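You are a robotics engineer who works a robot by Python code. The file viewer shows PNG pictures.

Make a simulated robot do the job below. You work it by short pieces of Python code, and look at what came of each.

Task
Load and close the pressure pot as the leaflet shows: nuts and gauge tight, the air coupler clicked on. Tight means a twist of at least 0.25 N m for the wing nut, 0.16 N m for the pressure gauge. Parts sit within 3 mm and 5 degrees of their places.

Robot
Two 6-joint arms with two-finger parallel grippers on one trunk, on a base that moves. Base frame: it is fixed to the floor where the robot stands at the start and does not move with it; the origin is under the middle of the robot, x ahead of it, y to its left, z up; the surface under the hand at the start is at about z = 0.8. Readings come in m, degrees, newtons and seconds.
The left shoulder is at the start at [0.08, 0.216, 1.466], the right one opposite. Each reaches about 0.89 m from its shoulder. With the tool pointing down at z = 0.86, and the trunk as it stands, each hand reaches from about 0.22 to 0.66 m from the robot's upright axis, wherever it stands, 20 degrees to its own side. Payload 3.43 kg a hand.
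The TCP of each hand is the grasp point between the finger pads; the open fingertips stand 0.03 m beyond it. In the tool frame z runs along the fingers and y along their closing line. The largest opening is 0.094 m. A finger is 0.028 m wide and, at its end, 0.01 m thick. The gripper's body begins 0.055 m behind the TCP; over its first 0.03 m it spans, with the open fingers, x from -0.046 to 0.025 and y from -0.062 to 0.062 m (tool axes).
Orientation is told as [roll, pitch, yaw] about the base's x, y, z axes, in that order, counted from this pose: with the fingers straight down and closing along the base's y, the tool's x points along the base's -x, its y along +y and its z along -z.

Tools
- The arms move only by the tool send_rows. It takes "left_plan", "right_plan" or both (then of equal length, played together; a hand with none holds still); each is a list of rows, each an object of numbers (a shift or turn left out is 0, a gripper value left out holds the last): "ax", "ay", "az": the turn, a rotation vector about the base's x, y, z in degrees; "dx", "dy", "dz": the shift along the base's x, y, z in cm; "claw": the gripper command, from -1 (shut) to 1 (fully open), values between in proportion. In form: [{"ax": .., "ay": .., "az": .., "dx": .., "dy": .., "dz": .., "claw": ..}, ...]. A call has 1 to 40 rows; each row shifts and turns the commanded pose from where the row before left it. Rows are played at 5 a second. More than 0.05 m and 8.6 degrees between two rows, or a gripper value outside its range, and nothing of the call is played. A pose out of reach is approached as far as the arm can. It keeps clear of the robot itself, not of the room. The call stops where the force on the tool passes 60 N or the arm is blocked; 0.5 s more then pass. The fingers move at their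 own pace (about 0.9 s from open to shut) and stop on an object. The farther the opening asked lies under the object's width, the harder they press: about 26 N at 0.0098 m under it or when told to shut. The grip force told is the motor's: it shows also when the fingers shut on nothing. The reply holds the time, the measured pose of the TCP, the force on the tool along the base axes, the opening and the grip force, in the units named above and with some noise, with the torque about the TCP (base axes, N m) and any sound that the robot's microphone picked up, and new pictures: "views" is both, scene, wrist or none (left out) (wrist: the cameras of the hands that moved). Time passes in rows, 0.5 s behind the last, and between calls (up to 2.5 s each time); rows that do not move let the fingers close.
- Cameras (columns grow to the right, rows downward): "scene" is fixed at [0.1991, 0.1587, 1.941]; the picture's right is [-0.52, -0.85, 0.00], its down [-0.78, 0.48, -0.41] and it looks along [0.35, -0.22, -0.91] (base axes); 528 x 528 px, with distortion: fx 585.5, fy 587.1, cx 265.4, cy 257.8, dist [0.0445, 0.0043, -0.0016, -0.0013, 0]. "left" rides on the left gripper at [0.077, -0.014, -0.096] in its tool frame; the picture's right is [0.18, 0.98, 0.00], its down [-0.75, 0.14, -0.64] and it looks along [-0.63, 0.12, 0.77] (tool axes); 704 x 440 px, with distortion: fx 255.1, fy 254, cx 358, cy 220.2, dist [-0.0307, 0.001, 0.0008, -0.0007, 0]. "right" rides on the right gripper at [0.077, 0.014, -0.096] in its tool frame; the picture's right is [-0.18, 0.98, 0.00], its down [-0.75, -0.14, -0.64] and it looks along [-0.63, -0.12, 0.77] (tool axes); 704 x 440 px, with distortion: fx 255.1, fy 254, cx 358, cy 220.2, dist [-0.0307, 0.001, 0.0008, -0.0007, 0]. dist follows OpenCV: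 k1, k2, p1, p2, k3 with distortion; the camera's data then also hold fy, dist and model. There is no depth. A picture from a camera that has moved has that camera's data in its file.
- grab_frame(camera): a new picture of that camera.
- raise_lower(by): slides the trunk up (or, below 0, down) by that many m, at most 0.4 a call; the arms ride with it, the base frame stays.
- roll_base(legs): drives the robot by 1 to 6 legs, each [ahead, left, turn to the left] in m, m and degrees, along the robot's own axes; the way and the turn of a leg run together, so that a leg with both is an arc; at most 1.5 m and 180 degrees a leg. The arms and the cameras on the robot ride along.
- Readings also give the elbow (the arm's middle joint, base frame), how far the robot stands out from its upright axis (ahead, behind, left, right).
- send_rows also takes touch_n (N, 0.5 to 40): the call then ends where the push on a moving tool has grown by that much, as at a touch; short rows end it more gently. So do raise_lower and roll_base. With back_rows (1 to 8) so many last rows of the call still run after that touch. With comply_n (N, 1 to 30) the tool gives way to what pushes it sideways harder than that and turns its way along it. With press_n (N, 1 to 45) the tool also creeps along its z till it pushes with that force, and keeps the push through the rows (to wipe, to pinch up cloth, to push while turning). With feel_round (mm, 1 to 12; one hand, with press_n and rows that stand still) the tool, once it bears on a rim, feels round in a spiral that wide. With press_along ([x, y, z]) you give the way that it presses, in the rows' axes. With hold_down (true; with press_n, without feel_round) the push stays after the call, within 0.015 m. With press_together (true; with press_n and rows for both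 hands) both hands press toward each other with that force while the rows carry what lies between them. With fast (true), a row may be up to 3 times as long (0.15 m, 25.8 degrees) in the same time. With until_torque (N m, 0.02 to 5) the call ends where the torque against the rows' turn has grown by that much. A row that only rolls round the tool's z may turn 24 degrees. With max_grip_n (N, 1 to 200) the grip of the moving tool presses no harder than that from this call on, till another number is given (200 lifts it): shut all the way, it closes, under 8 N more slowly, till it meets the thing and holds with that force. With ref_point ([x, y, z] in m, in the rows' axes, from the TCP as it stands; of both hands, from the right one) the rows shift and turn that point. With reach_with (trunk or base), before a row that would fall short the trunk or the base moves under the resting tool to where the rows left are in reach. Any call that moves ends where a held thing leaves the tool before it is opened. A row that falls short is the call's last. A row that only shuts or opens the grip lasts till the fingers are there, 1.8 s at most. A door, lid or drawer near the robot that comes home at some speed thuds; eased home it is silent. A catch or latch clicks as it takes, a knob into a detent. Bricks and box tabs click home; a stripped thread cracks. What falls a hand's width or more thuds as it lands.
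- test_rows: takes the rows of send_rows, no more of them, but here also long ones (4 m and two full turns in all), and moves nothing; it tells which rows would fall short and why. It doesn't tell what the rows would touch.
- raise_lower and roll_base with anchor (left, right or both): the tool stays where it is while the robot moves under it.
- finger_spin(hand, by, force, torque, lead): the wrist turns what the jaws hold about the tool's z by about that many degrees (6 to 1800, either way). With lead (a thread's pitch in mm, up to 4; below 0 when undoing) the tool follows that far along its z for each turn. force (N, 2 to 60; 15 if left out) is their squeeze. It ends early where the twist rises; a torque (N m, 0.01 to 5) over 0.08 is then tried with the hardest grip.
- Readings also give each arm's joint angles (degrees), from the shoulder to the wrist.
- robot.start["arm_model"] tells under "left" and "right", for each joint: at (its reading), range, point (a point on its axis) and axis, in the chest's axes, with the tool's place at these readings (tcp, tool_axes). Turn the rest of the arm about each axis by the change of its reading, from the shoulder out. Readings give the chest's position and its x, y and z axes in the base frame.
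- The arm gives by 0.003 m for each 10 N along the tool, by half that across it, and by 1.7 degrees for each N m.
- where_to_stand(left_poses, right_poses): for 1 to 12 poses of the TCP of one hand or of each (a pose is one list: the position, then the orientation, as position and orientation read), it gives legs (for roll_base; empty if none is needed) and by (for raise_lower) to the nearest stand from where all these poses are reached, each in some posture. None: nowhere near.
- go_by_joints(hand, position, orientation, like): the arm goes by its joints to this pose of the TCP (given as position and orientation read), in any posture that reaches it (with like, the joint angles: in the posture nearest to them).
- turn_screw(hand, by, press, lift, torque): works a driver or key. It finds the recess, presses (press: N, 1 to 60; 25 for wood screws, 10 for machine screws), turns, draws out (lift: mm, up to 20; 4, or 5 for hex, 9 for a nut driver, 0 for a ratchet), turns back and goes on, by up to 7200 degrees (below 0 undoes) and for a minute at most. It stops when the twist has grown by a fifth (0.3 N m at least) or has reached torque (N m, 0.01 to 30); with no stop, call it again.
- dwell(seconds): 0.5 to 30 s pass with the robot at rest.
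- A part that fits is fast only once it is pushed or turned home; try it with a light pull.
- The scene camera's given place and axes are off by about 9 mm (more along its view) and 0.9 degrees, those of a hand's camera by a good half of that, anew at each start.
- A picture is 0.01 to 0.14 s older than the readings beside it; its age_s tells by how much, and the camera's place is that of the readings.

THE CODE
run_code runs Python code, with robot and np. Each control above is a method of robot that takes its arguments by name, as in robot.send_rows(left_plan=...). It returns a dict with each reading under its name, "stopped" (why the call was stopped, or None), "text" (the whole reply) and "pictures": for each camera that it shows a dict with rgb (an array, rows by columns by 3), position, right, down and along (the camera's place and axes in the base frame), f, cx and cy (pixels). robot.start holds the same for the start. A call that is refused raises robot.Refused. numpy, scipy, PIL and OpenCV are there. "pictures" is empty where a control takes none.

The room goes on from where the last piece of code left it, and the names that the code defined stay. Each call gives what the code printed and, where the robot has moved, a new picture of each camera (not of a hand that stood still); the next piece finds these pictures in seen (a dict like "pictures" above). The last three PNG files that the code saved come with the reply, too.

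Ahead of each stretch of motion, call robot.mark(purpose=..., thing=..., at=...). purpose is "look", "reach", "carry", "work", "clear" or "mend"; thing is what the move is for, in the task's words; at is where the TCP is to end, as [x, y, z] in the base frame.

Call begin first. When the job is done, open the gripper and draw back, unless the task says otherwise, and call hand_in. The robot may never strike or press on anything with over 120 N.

Request:
begin()

```text
The code runs in /workdir/runs/start0.
t: 0.0
left_position: [0.5763, 0.218, 1.0007]
left_orientation: [0.0, 0.0, 0.0]
left_ft_force: [0.3, -0.9, 0.0]
left_wrist_torque: [0.0, 0.01, -0.02]
left_grip_width: 0.0939
left_finger_force: 0.0
left_joint angles: [0.2, 24.0, 0.0, 82.6, 0.0, -106.6, -0.2]
left_elbow: [0.2603, 0.2149, 1.1513]
right_position: [0.3855, -0.2496, 0.9977]
right_orientation: [-0.1, -0.1, -0.1]
right_ft_force: [0.6, 0.2, -0.4]
right_wrist_torque: [-0.01, 0.01, 0.01]
right_grip_width: 0.094
right_finger_force: 0.0
right_joint angles: [6.4, -5.0, 0.0, 120.4, 0.0, -115.2, -6.3]
right_elbow: [0.0831, -0.2188, 1.0987]
trunk travel left (down, up): [-0.797, 0.043]
robot x, y, heading: [-0.0011, 0.003, -0.1]
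stands out: [0.623, 0.332, 0.304, 0.312]
chest position: [0.0001, -0.0, 1.4658]
chest axes: [[1.0, 0.0, -0.0002], [0.0, 1.0, 0.0], [0.0002, 0.0, 1.0]]
at 0 s; pictures: scene, right, left
```

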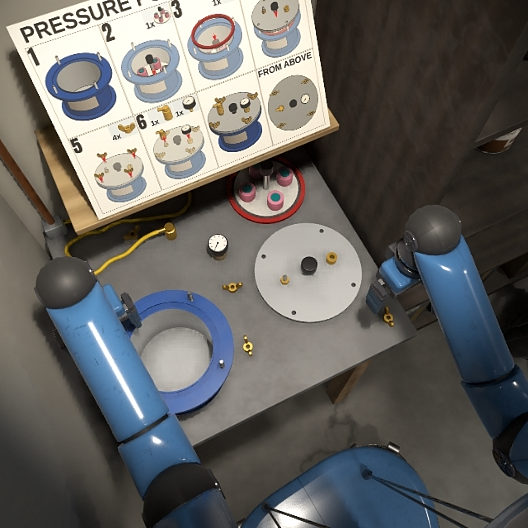

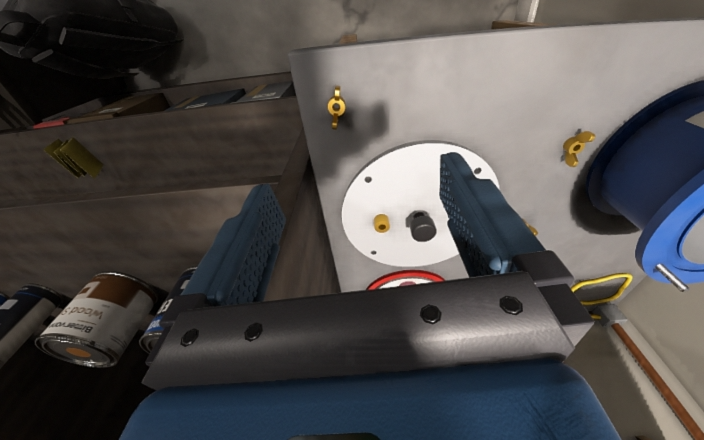

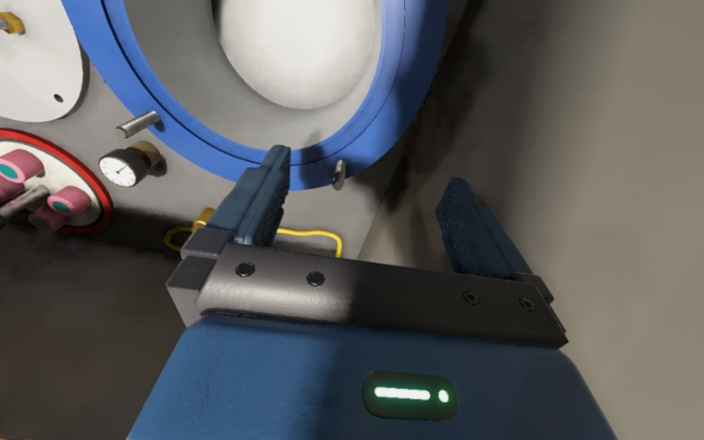

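```python
import cv2, numpy as np
from PIL import Image
print(robot.start.keys())
print(robot.start['arm_model'])
s=robot.start['pictures']['scene']
print({k:v for k,v in s.items() if k!='rgb'})
def crop(img,x0,y0,x1,y1,k,name):
    c=img[y0:y1,x0:x1]
    c=cv2.resize(c,None,fx=k,fy=k,interpolation=cv2.INTER_CUBIC)
    Image.fromarray(c).save(name)
fr=[robot.grab_frame(camera='scene') for i in range(6)]
print(fr[0].keys())
```

```text
dict_keys(['stopped', 'text', 't', 'left_position', 'left_orientation', 'left_ft_force', 'left_wrist_torque', 'left_grip_width', 'left_finger_force', 'left_joint angles', 'left_elbow', 'right_position', 'right_orientation', 'right_ft_force', 'right_wrist_torque', 'right_grip_width', 'right_finger_force', 'right_joint angles', 'right_elbow', 'trunk travel left (down, up)', 'robot x, y, heading', 'stands out', 'chest position', 'chest axes', 'pictures', 'arm_model'])
{'left': {'at': [0.22, 24.04, 0.0, 82.56, 0.0, -106.61, -0.22], 'range': [[-107.0, 107.0], [-66.0, 124.0], [0.0, 0.0], [2.0, 147.0], [-164.0, 164.0], [-115.0, 115.0], [-172.0, 172.0]], 'point': [[0.0797, 0.2156, 0.1021], [0.0797, 0.2156, 0.0002], [0.124, 0.2158, -0.0991], [0.2612, 0.2163, -0.3157], [0.3692, 0.2167, -0.3221], [0.5761, 0.2175, -0.2603], [0.5761, 0.2175, -0.3303]], 'axis': [[-0.0002, 0.0, 1.0], [0.0038, -1.0, 0.0], [0.0, 0.0, 0.0], [0.0038, -1.0, 0.0], [-0.9582, -0.0036, -0.286], [0.0038, -1.0, 0.0], [-0.0002, 0.0, 1.0]], 'slides': [False, False, False, False, False, False, False], 'tcp': [0.5761, 0.2175, -0.4653], 'tool_axes': [[-1.0, 0.0, -0.0002], [0.0, 1.0, 0.0], [0.0002, 0.0, -1.0]]}, 'right': {'at': [6.39, -5.02, 0.0, 120.4, 0.02, -115.17, -6.32], 'range': [[-107.0, 107.0], [-66.0, 124.0], [0.0, 0.0], [2.0, 147.0], [-164.0, 164.0], [-115.0, 115.0], [-172.0, 172.0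]], 'point': [[0.0797, -0.2156, 0.1021], [0.0797, -0.2156, 0.0002], [0.0703, -0.2146, -0.1081], [0.0849, -0.2162, -0.3641], [0.1919, -0.2282, -0.3539], [0.3858, -0.2499, -0.2613], [0.386, -0.2499, -0.3313]], 'axis': [[0.0002, 0.0, -1.0], [-0.1113, -0.9938, 0.0], [0.0, 0.0, 0.0], [-0.1113, -0.9938, 0.0], [0.8978, -0.1006, 0.4288], [-0.1111, -0.9938, -0.0003], [0.0039, -0.0001, -1.0]], 'slides': [False, False, False, False, False, False, False], 'tcp': [0.3866, -0.2499, -0.4663], 'tool_axes': [[-1.0, 0.001, -0.0039], [0.001, 1.0, -0.0001], [0.0039, -0.0001, -1.0]]}}
{'position': array([0.1991, 0.1587, 1.941 ]), 'right': array([-0.5234, -0.8521,  0.    ]), 'down': array([-0.7766,  0.4771, -0.4114]), 'along': array([ 0.3506, -0.2154, -0.9114]), 'f': 585.5, 'cx': 265.4, 'cy': 257.8, 'fy': 587.1, 'dist': array([ 0.0445,  0.0043, -0.0016, -0.0013,  0.    ]), 'model': 'radial', 'age_s': 0.085}
dict_keys(['stopped', 'text', 'taken', 'pictures'])
at 0 s; pictures: none, as the robot has not moved
```

```python
def avg(cam,n=6):
    fr=[robot.grab_frame(camera=cam)['pictures'][cam] for i in range(n)]
    d=dict(fr[-1]); d['rgb']=np.clip(np.mean([f['rgb'].astype(float) for f in fr],0),0,255).astype(np.uint8)
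    for k in ['position','right','down','along']:
        d[k]=np.mean([f[k] for f in fr],0)
    return d
S0=avg('scene',12); L0=avg('left'); R0=avg('right')
crop(S0['rgb'],10,0,200,130,6,'a.png')
crop(S0['rgb'],160,0,340,160,6,'b.png')
crop(S0['rgb'],50,80,240,230,6,'c.png')
```

```text
at 0 s; pictures: a.png, b.png, c.png
```

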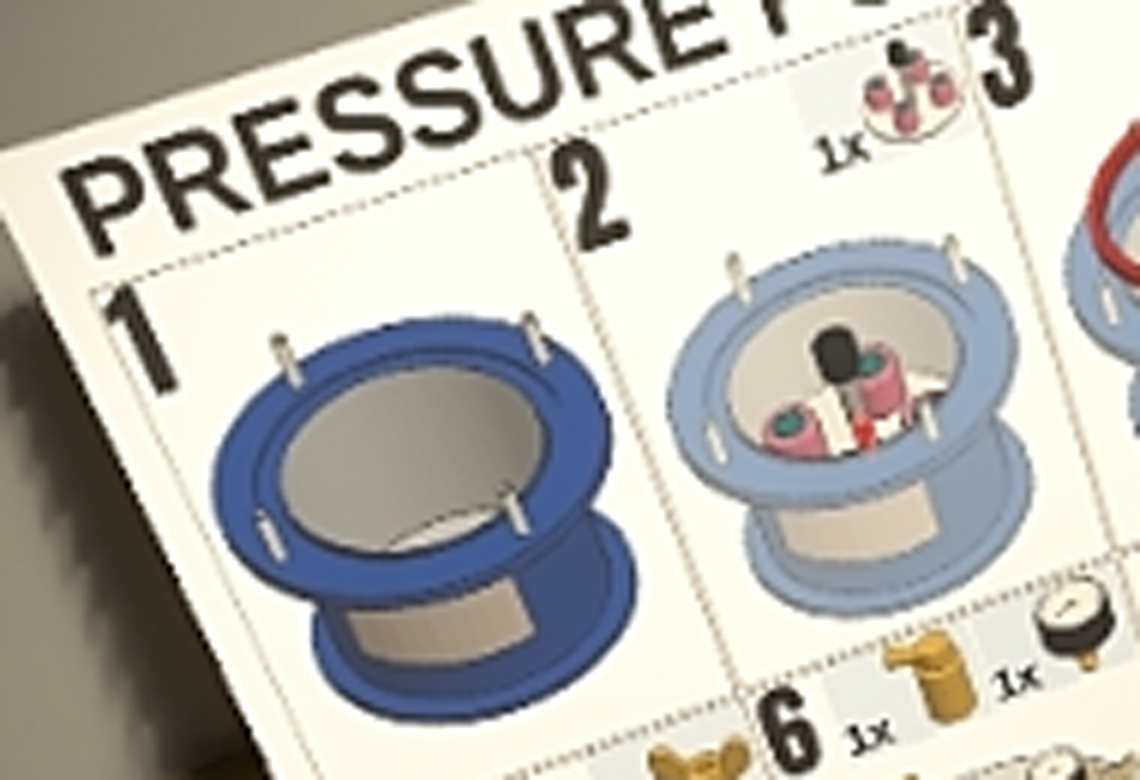

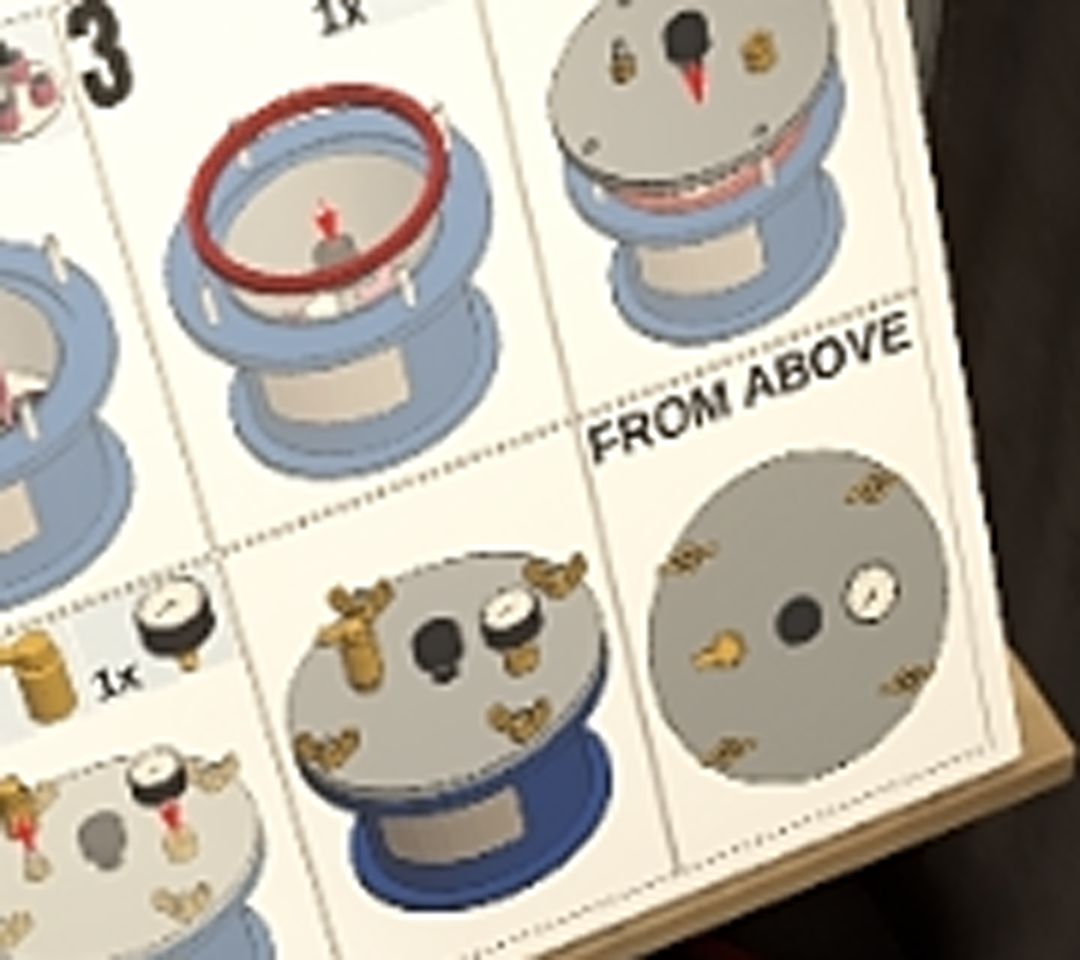

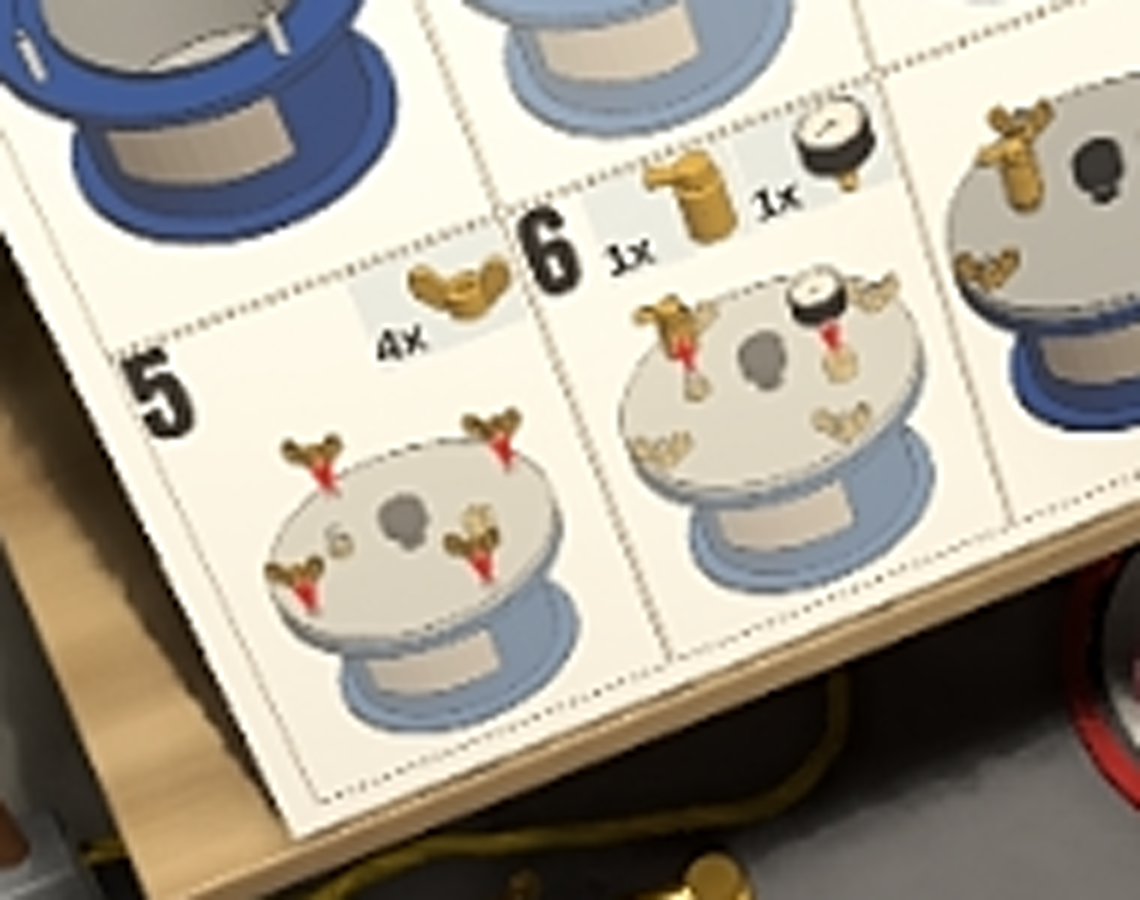

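```python
crop(S0['rgb'],200,140,420,350,5,'a.png')
crop(S0['rgb'],40,190,280,440,4.5,'b.png')
crop(L0['rgb'],0,0,480,280,2.5,'c.png')
```

```text
at 0 s; pictures: a.png, b.png, c.png
```

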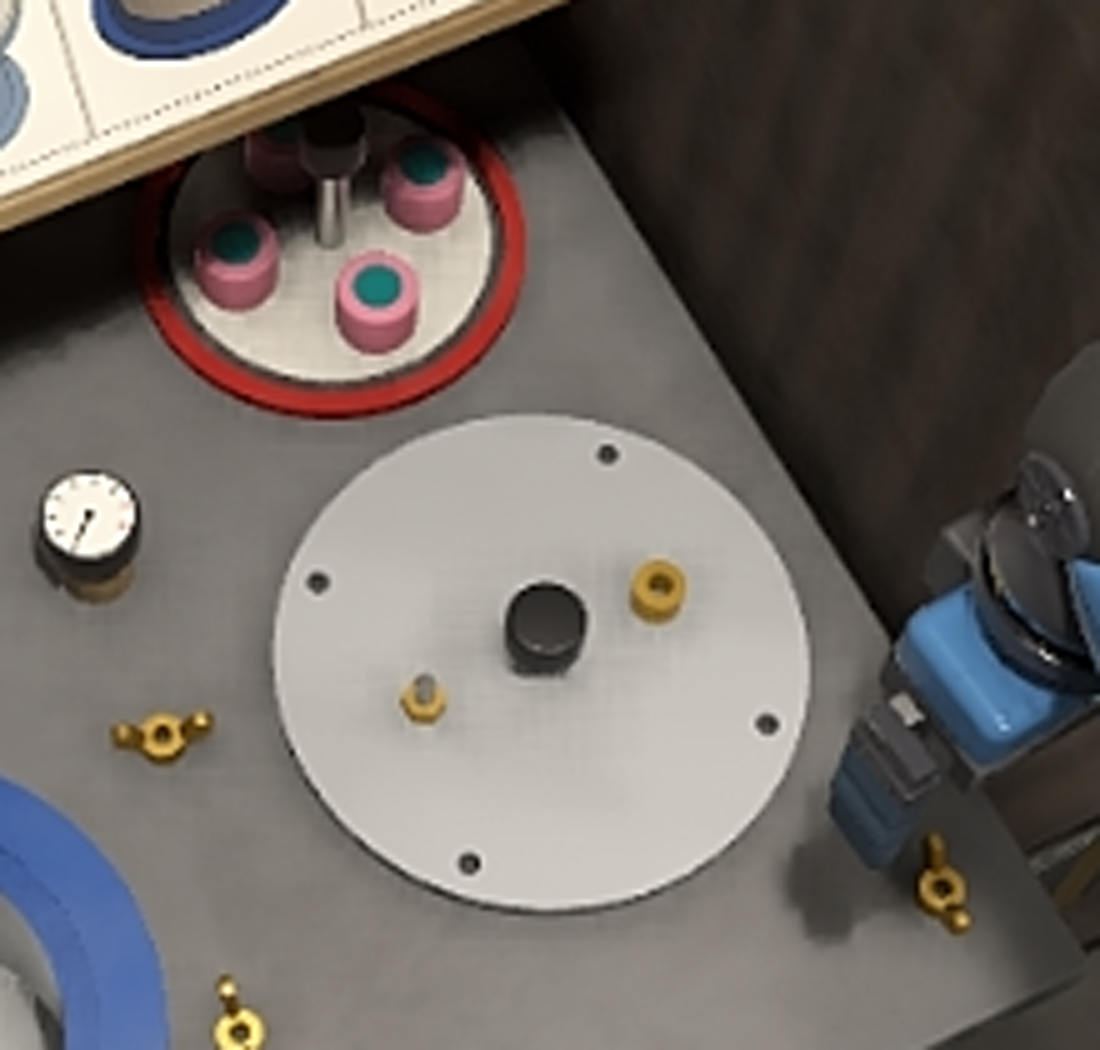

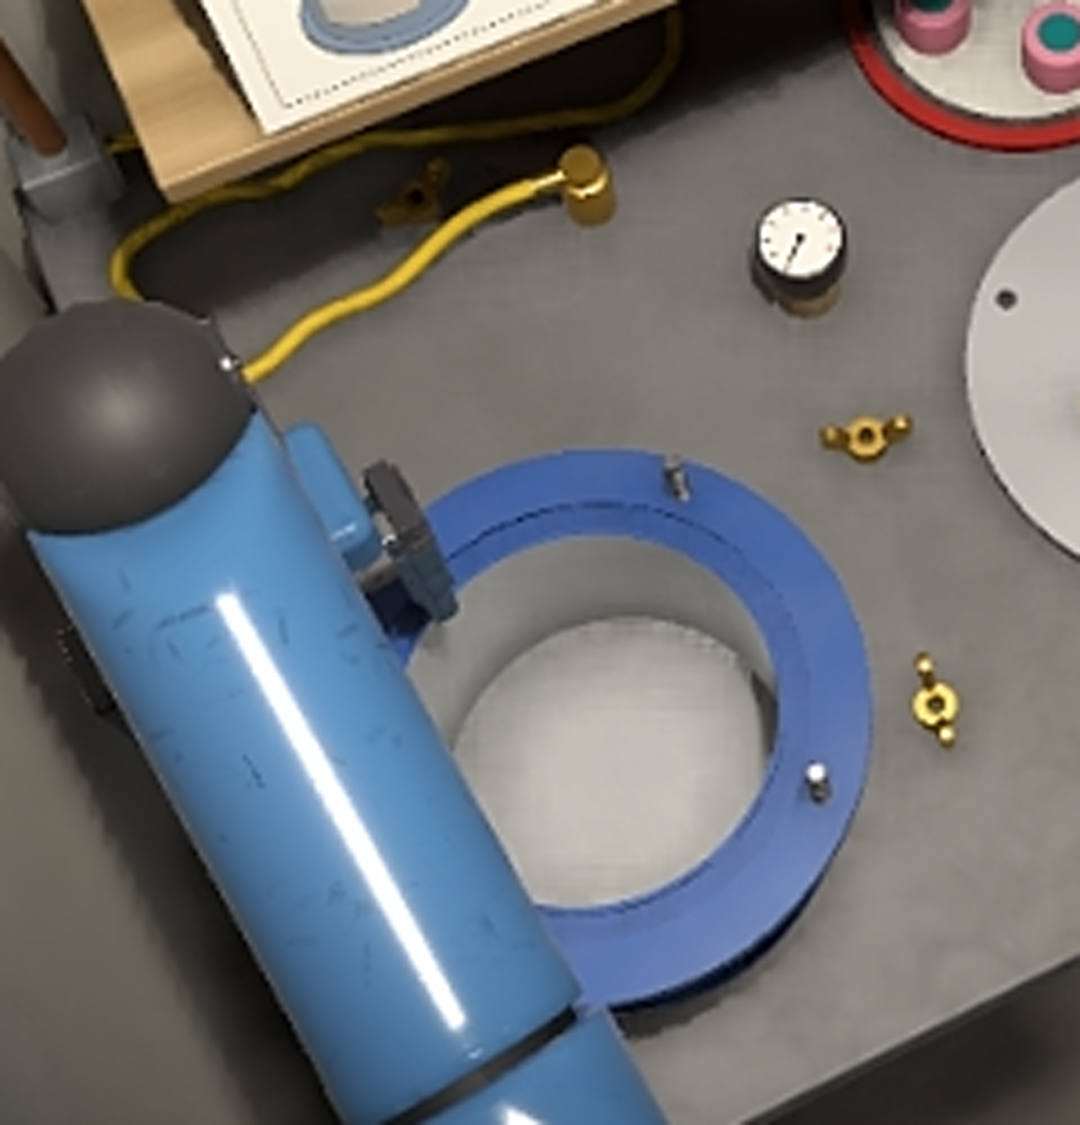

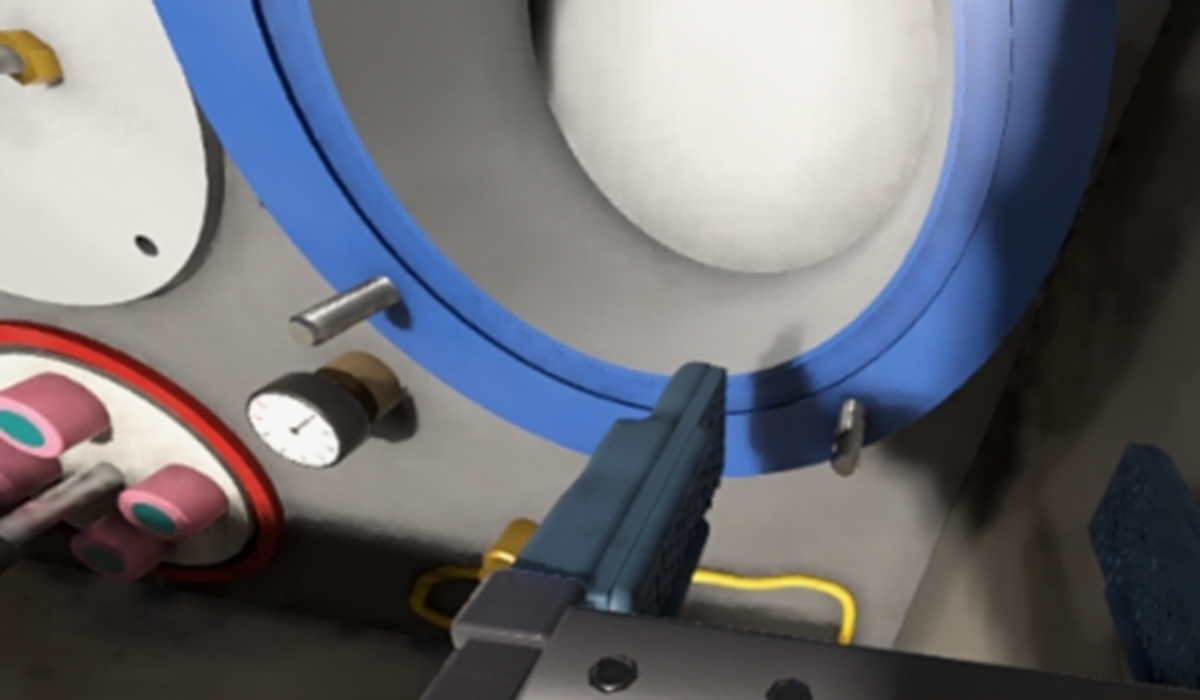

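```python
from scipy.spatial.transform import Rotation as Rot
from scipy.optimize import least_squares
np.set_printoptions(precision=4,suppress=True,linewidth=150)
def camR(c):
    M=np.array([c['right'],c['down'],c['along']],float)
    u,_,vt=np.linalg.svd(M); return u@vt
def Kof(c): return np.array([[c['f'],0,c['cx']],[0,c['fy'],c['cy']],[0,0,1.]])
def proj(c,P):
    P=np.atleast_2d(np.array(P,float)); Q=(P-c['position'])@camR(c).T
    x=Q[:,0]/Q[:,2]; y=Q[:,1]/Q[:,2]; k1,k2,p1,p2,k3=c['dist']; r2=x*x+y*y
    f=1+k1*r2+k2*r2*r2+k3*r2**3
    xd=x*f+2*p1*x*y+p2*(r2+2*x*x); yd=y*f+p1*(r2+2*y*y)+2*p2*x*y
    return np.c_[c['f']*xd+c['cx'],c['fy']*yd+c['cy']]
def ray(c,uv):
    uv=np.atleast_2d(np.array(uv,float))
    p=cv2.undistortPointsIter(uv.reshape(-1,1,2),Kof(c),np.array(c['dist'],float),None,None,(3,50,1e-10)).reshape(-1,2)
    d=np.c_[p,np.ones(len(p))]@camR(c)
    return d/np.linalg.norm(d,axis=1,keepdims=True)
def onz(c,uv,z):
    d=ray(c,uv); t=(z-c['position'][2])/d[:,2]
    return c['position']+d*t[:,None]
def tri(obs):
    A=np.zeros((3,3));b=np.zeros(3);Ls=[]
    for c,uv in obs:
        d=ray(c,uv)[0]; M=np.eye(3)-np.outer(d,d); A+=M; b+=M@c['position']; Ls.append((M,c['position']))
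    P=np.linalg.solve(A,b)
    return P,np.array([np.linalg.norm(M@(P-o)) for M,o in Ls])
def ortho(c,x0,x1,y0,y1,z,res=0.0005,name=None,grid=0.05):
    xs=np.arange(x1,x0,-res); ys=np.arange(y1,y0,-res)
    Y,X=np.meshgrid(ys,xs); P=np.c_[X.ravel(),Y.ravel(),np.full(X.size,z)]
    uv=proj(c,P).astype(np.float32)
    Q=(P-c['position'])@camR(c).T
    bad=(Q[:,2]<0.01)|(np.hypot(Q[:,0],Q[:,1])>2.2*Q[:,2]); uv[bad]=-10
    im=cv2.remap(c['rgb'],uv[:,0].reshape(X.shape),uv[:,1].reshape(X.shape),cv2.INTER_CUBIC)
    if grid:
        ov=im.copy()
        for x in np.arange(np.ceil(x0/grid)*grid,x1,grid):
            r=int(round((x1-x)/res)); cv2.line(ov,(0,r),(im.shape[1],r),(0,255,0),1)
        for y in np.arange(np.ceil(y0/grid)*grid,y1,grid):
            r=int(round((y1-y)/res)); cv2.line(ov,(r,0),(r,im.shape[0]),(0,255,0),1)
        im=cv2.addWeighted(ov,0.3,im,0.7,0)
        for x in np.arange(np.ceil(x0/grid)*grid,x1,grid):
            r=int(round((x1-x)/res)); cv2.putText(im,'%.3f'%x,(0,r-2),0,0.4,(0,255,0),1)
        for y in np.arange(np.ceil(y0/grid)*grid,y1,grid):
            r=int(round((y1-y)/res)); cv2.putText(im,'%.3f'%y,(r+2,12),0,0.4,(0,255,0),1)
    if name: Image.fromarray(im).save(name)
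    return im
ortho(S0,0.2,0.95,-0.45,0.45,0.8,0.0008,'a.png')
crop(R0['rgb'],280,30,704,340,2.8,'b.png')
ortho(R0,0.2,0.95,-0.45,0.45,0.8,0.0008,'c.png')
for c in (L0,R0): print({k:v for k,v in c.items() if k!='rgb'})
```

```text
{'position': array([0.5007, 0.2036, 1.0953]), 'right': array([-0.182 ,  0.9833, -0.0014]), 'down': array([0.7541, 0.1405, 0.6415]), 'along': array([ 0.631 ,  0.1156, -0.7671]), 'f': 255.1, 'cx': 358.0, 'cy': 220.2, 'fy': 254.0, 'dist': array([-0.0307,  0.001 ,  0.0008, -0.0007,  0.    ]), 'model': 'radial', 'age_s': 0.037}
{'position': array([ 0.3109, -0.2373,  1.0934]), 'right': array([0.1862, 0.9825, 0.001 ]), 'down': array([ 0.7511, -0.143 ,  0.6445]), 'along': array([ 0.6334, -0.1193, -0.7646]), 'f': 255.1, 'cx': 358.0, 'cy': 220.2, 'fy': 254.0, 'dist': array([-0.0307,  0.001 ,  0.0008, -0.0007,  0.    ]), 'model': 'radial', 'age_s': 0.029}
at 0 s; pictures: a.png, b.png, c.png
```

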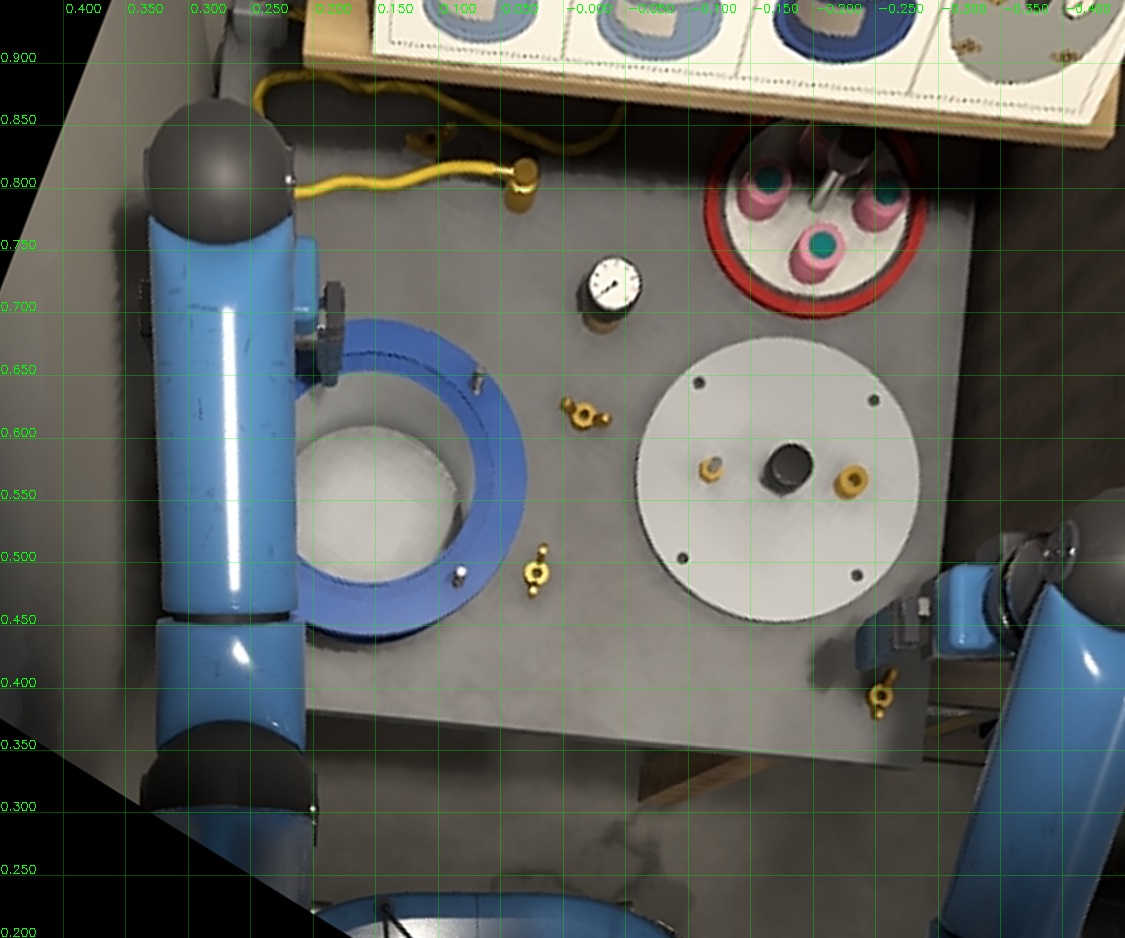

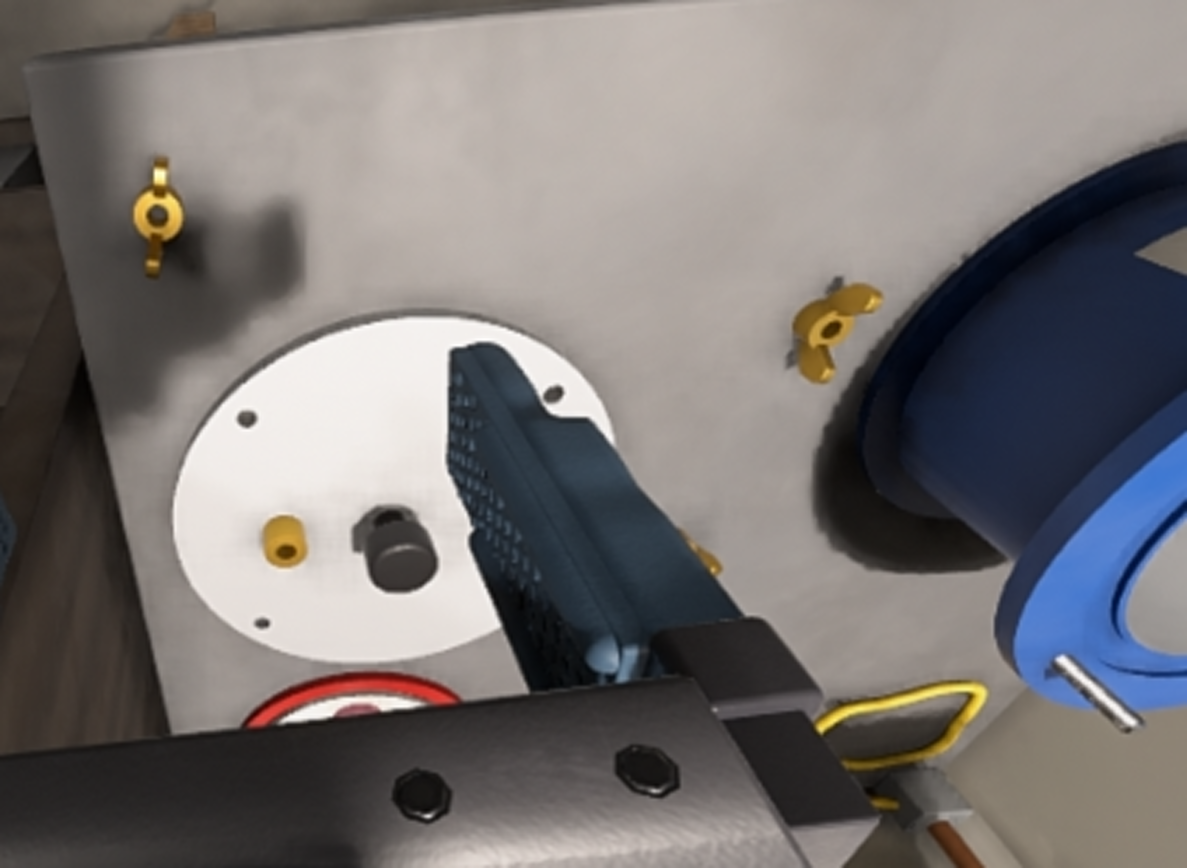

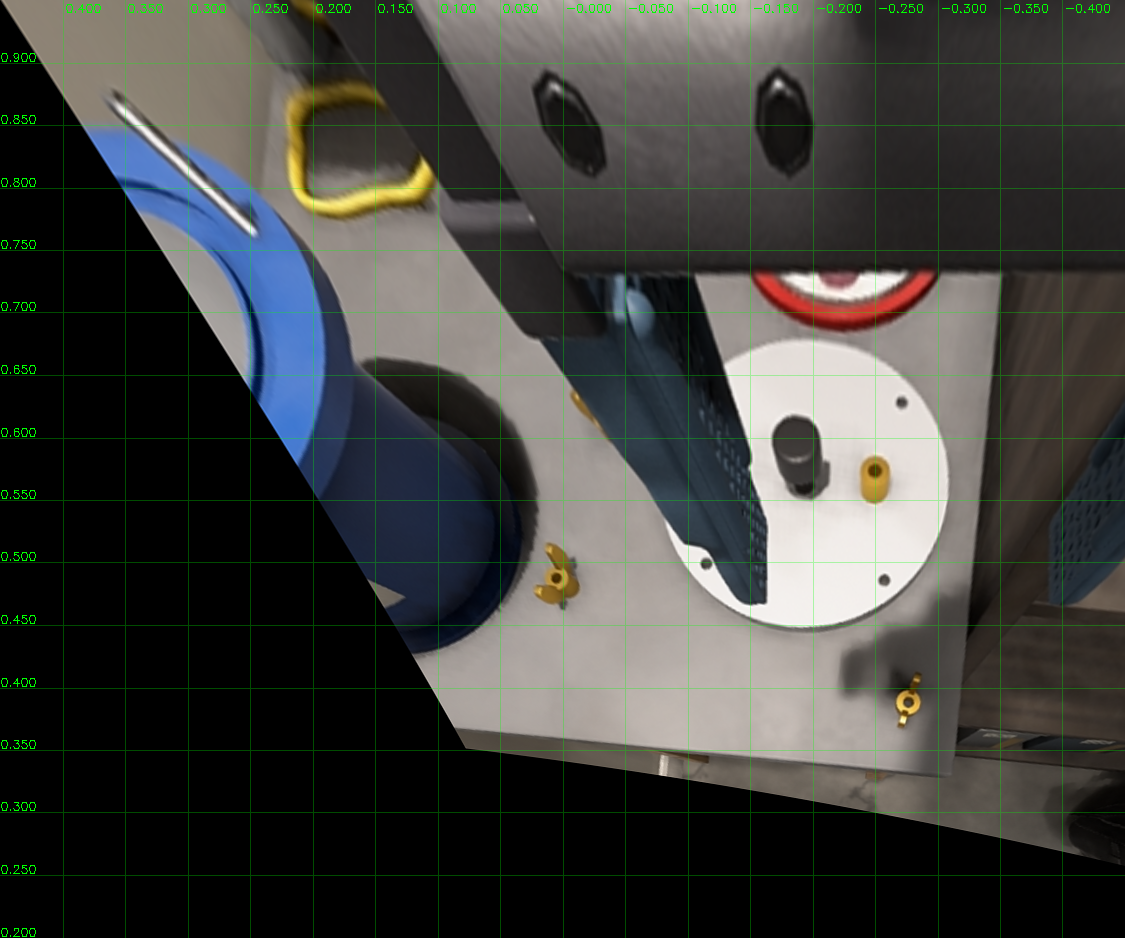

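```python
def gam(im,g=0.55): return (255*(im/255.)**g).astype(np.uint8)
crop(gam(S0['rgb']),0,0,528,528,2.2,'a.png')
crop(gam(L0['rgb']),0,0,704,440,2,'b.png')
crop(gam(R0['rgb']),0,0,704,440,2,'c.png')
```

```text
at 0 s; pictures: a.png, b.png, c.png
```

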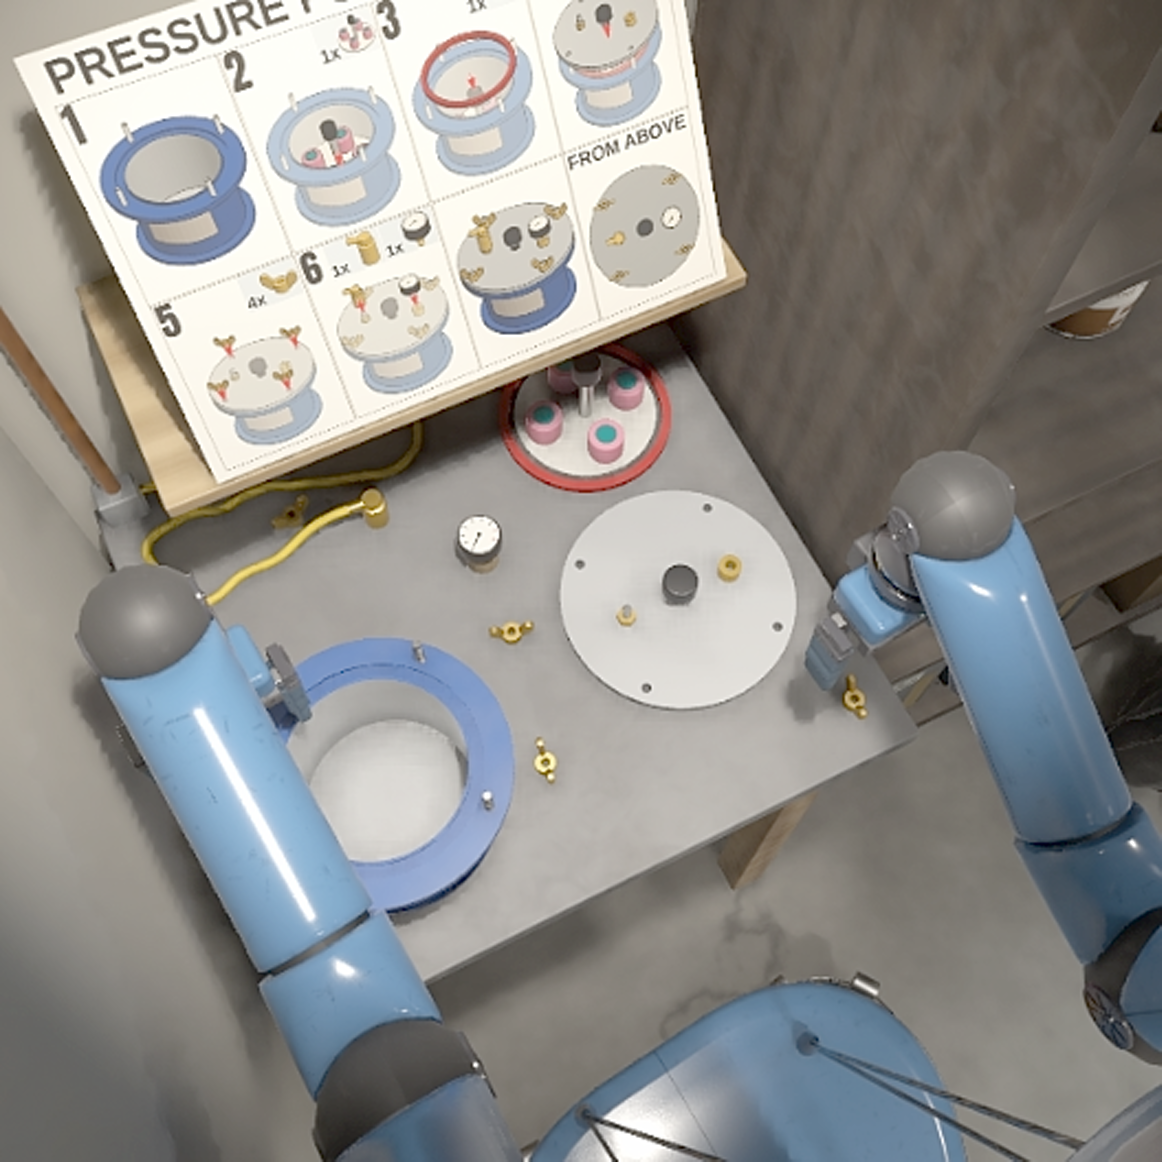

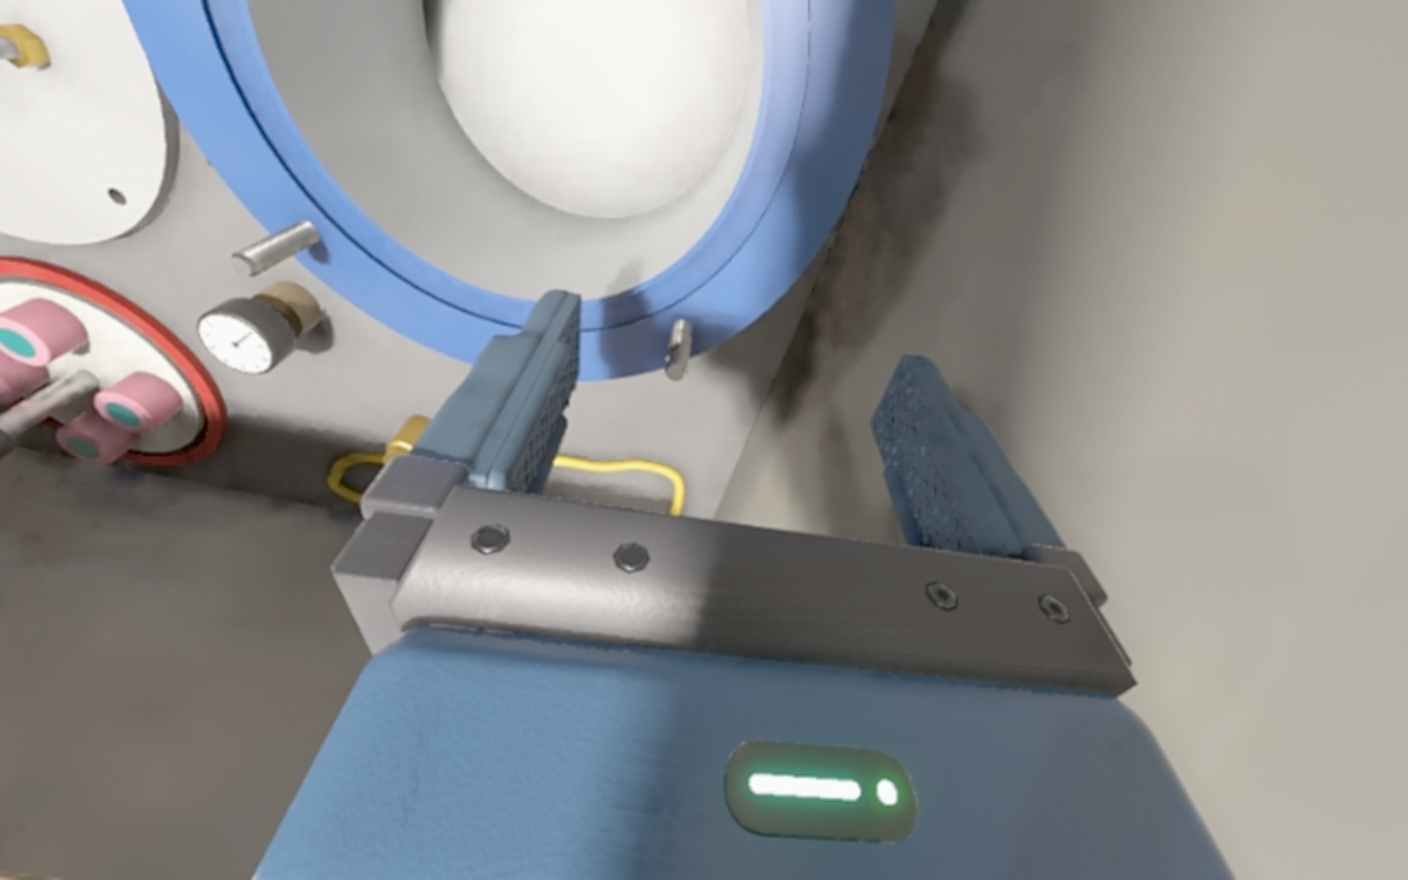

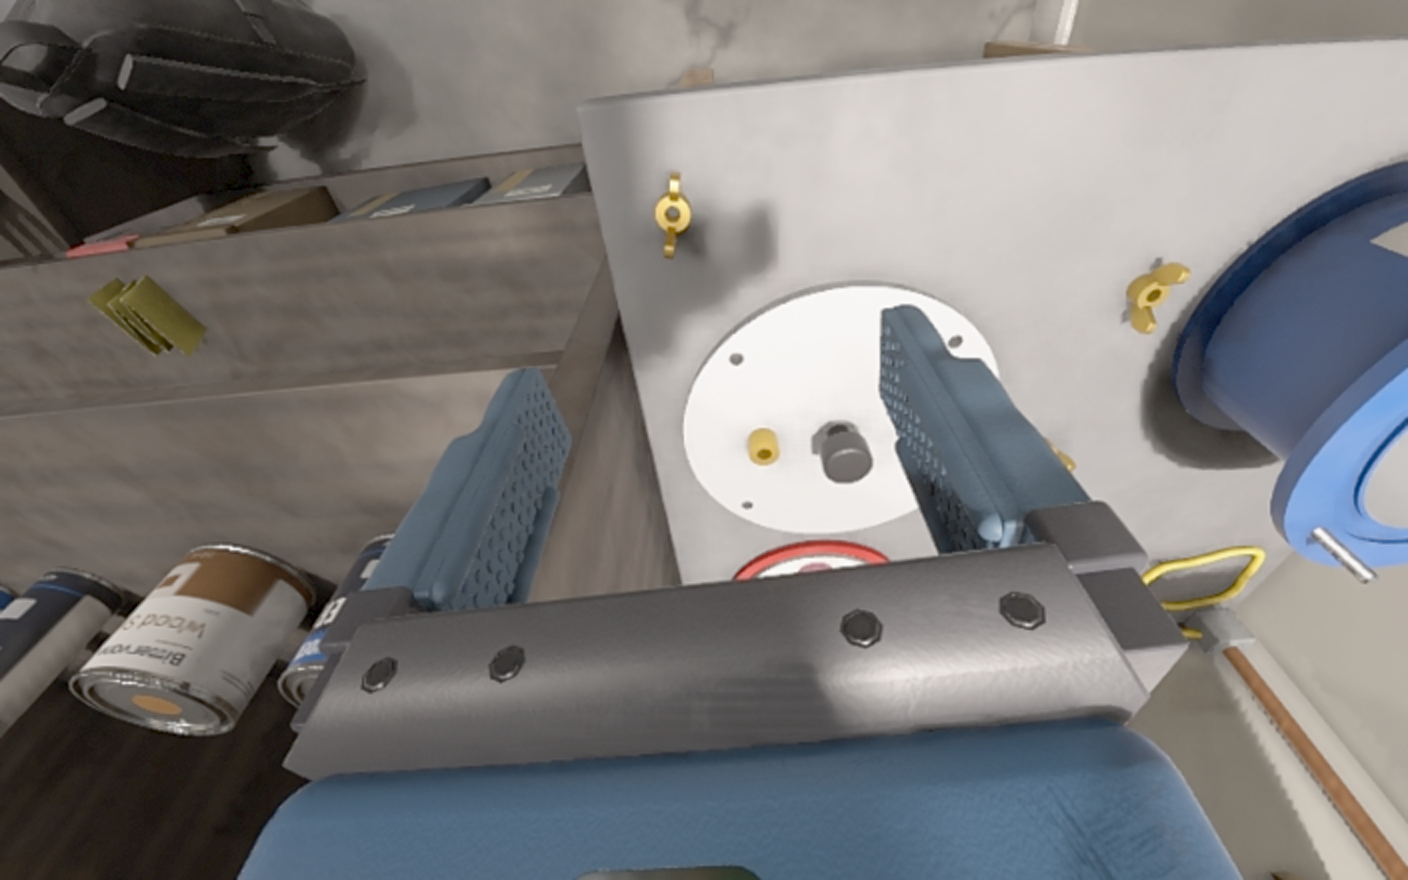

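```python
def U(u,v,k,x0=0,y0=0): return [x0+(u+.5)/k-.5,y0+(v+.5)/k-.5]
def zoom(c,pts,name,h=20,k=7,g=1.0,cols=4,marks=None):
    tiles=[]
    for i,p in enumerate(pts):
        cc=c[i] if isinstance(c,list) else c
        u,v=int(round(p[0])),int(round(p[1]))
        im=cv2.copyMakeBorder(gam(cc['rgb'],g),200,200,200,200,cv2.BORDER_CONSTANT)
        t=im[v+200-h:v+200+h+1,u+200-h:u+200+h+1]
        t=cv2.resize(t,None,fx=k,fy=k,interpolation=cv2.INTER_CUBIC)
        for a in range(-h,h+1):
            q=int((a+h+.5)*k)
            if (u+a)%10==0: cv2.line(t,(q,0),(q,8),(0,255,0),1); cv2.putText(t,str(u+a),(q-10,20),0,0.35,(0,255,0),1)
            if (v+a)%10==0: cv2.line(t,(0,q),(8,q),(0,255,0),1); cv2.putText(t,str(v+a),(10,q+4),0,0.35,(0,255,0),1)
        q=(int((p[0]-u+h+.5)*k),int((p[1]-v+h+.5)*k)); cv2.drawMarker(t,q,(255,0,0),cv2.MARKER_CROSS,9,1)
        tiles.append(t)
    while len(tiles)%cols: tiles.append(np.zeros_like(tiles[0]))
    Image.fromarray(np.vstack([np.hstack(tiles[i:i+cols]) for i in range(0,len(tiles),cols)])).save(name)
print('shelf back-left',tri([(S0,U(78,300,2.2)),(R0,U(1308,871,2))]))
print('valve box pipe',tri([(S0,U(113,487,2.2)),(R0,U(1232,650,2))]))
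print('table corner',tri([(S0,U(917,728,2.2)),(R0,U(579,105,2))]))
print('stud FR top',tri([(S0,U(673,464,4.5,40,190)),(R0,U(1134,724,2.8,280,30)),(L0,U(302,331,2.5))]))
print('stud FR base',tri([(S0,U(680,492,4.5,40,190)),(R0,U(1061,663,2.8,280,30)),(L0,U(388,289,2.5))]))
print('gauge',tri([(S0,U(800,238,4.5,40,190)),(L0,U(293,431,2.5))]))
print('nutA',tri([(S0,U(941,888,5,200,140)),(R0,U(158,215,2.8,280,30))]))
print('nutB',tri([(S0,U(935,704,4.5,40,190)),(R0,U(831,329,2.8,280,30))]))
print('post base',tri([(S0,U(328,238,5,200,140)),(L0,U(108,478,2.5))]))
print('table back edge',onz(L0,[U(60,453,2),U(340,510,2)],0.79))
print('table left edge',onz(L0,[U(715,515,2),U(935,8,2)],0.79))
print('skirting',onz(R0,[U(1053,42,2),U(1062,2,2)],0.0))
print('leg',onz(S0,[U(735,890,2.2),U(718,860,2.2)],0.0))
zoom([S0]*8+[R0]*8,[U(941,888,5,200,140),U(935,704,4.5,40,190),U(607,454,5,200,140),U(766,723,5,200,140),U(469,862,5,200,140),U(660,584,5,200,140),U(673,464,4.5,40,190),U(317,582,5,200,140),
 U(158,215,2.8,280,30),U(831,329,2.8,280,30),U(262,623,2.8,280,30),U(246,418,2.8,280,30),U(553,393,2.8,280,30),U(286,551,2.8,280,30),U(1134,724,2.8,280,30),U(1308,871,2)],'a.png',h=14,k=10)
```

```text
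shelf back-left (array([0.9896, 0.1838, 1.0177]), array([0.0064, 0.0064]))
valve box pipe (array([0.9463, 0.2381, 0.8213]), array([0.0035, 0.0035]))
table corner (array([ 0.3448, -0.3297,  0.6993]), array([0.0093, 0.0093]))
stud FR top (array([0.5917, 0.0708, 0.9425]), array([0.008 , 0.0051, 0.0089]))
stud FR base (array([0.5927, 0.0715, 0.9098]), array([0.0079, 0.0065, 0.0096]))
gauge (array([ 0.6912, -0.0345,  0.8509]), array([0.0082, 0.0082]))
nutA (array([ 0.4105, -0.2873,  0.7108]), array([0.0014, 0.0014]))
nutB (array([0.4969, 0.0188, 0.7836]), array([0.0005, 0.0005]))
post base (array([ 0.7762, -0.2019,  0.8051]), array([0.0076, 0.0076]))
table back edge [[ 0.8651 -0.2902  0.79  ]
 [ 0.8933 -0.0677  0.79  ]]
table left edge [[0.8369 0.264  0.79  ]
 [0.4747 0.3015 0.79  ]]
skirting [[0.4368 0.331  0.    ]
 [0.382  0.3353 0.    ]]
leg [[ 0.3831 -0.2165  0.    ]
 [ 0.4327 -0.2197  0.    ]]
at 0 s; pictures: a.png
```

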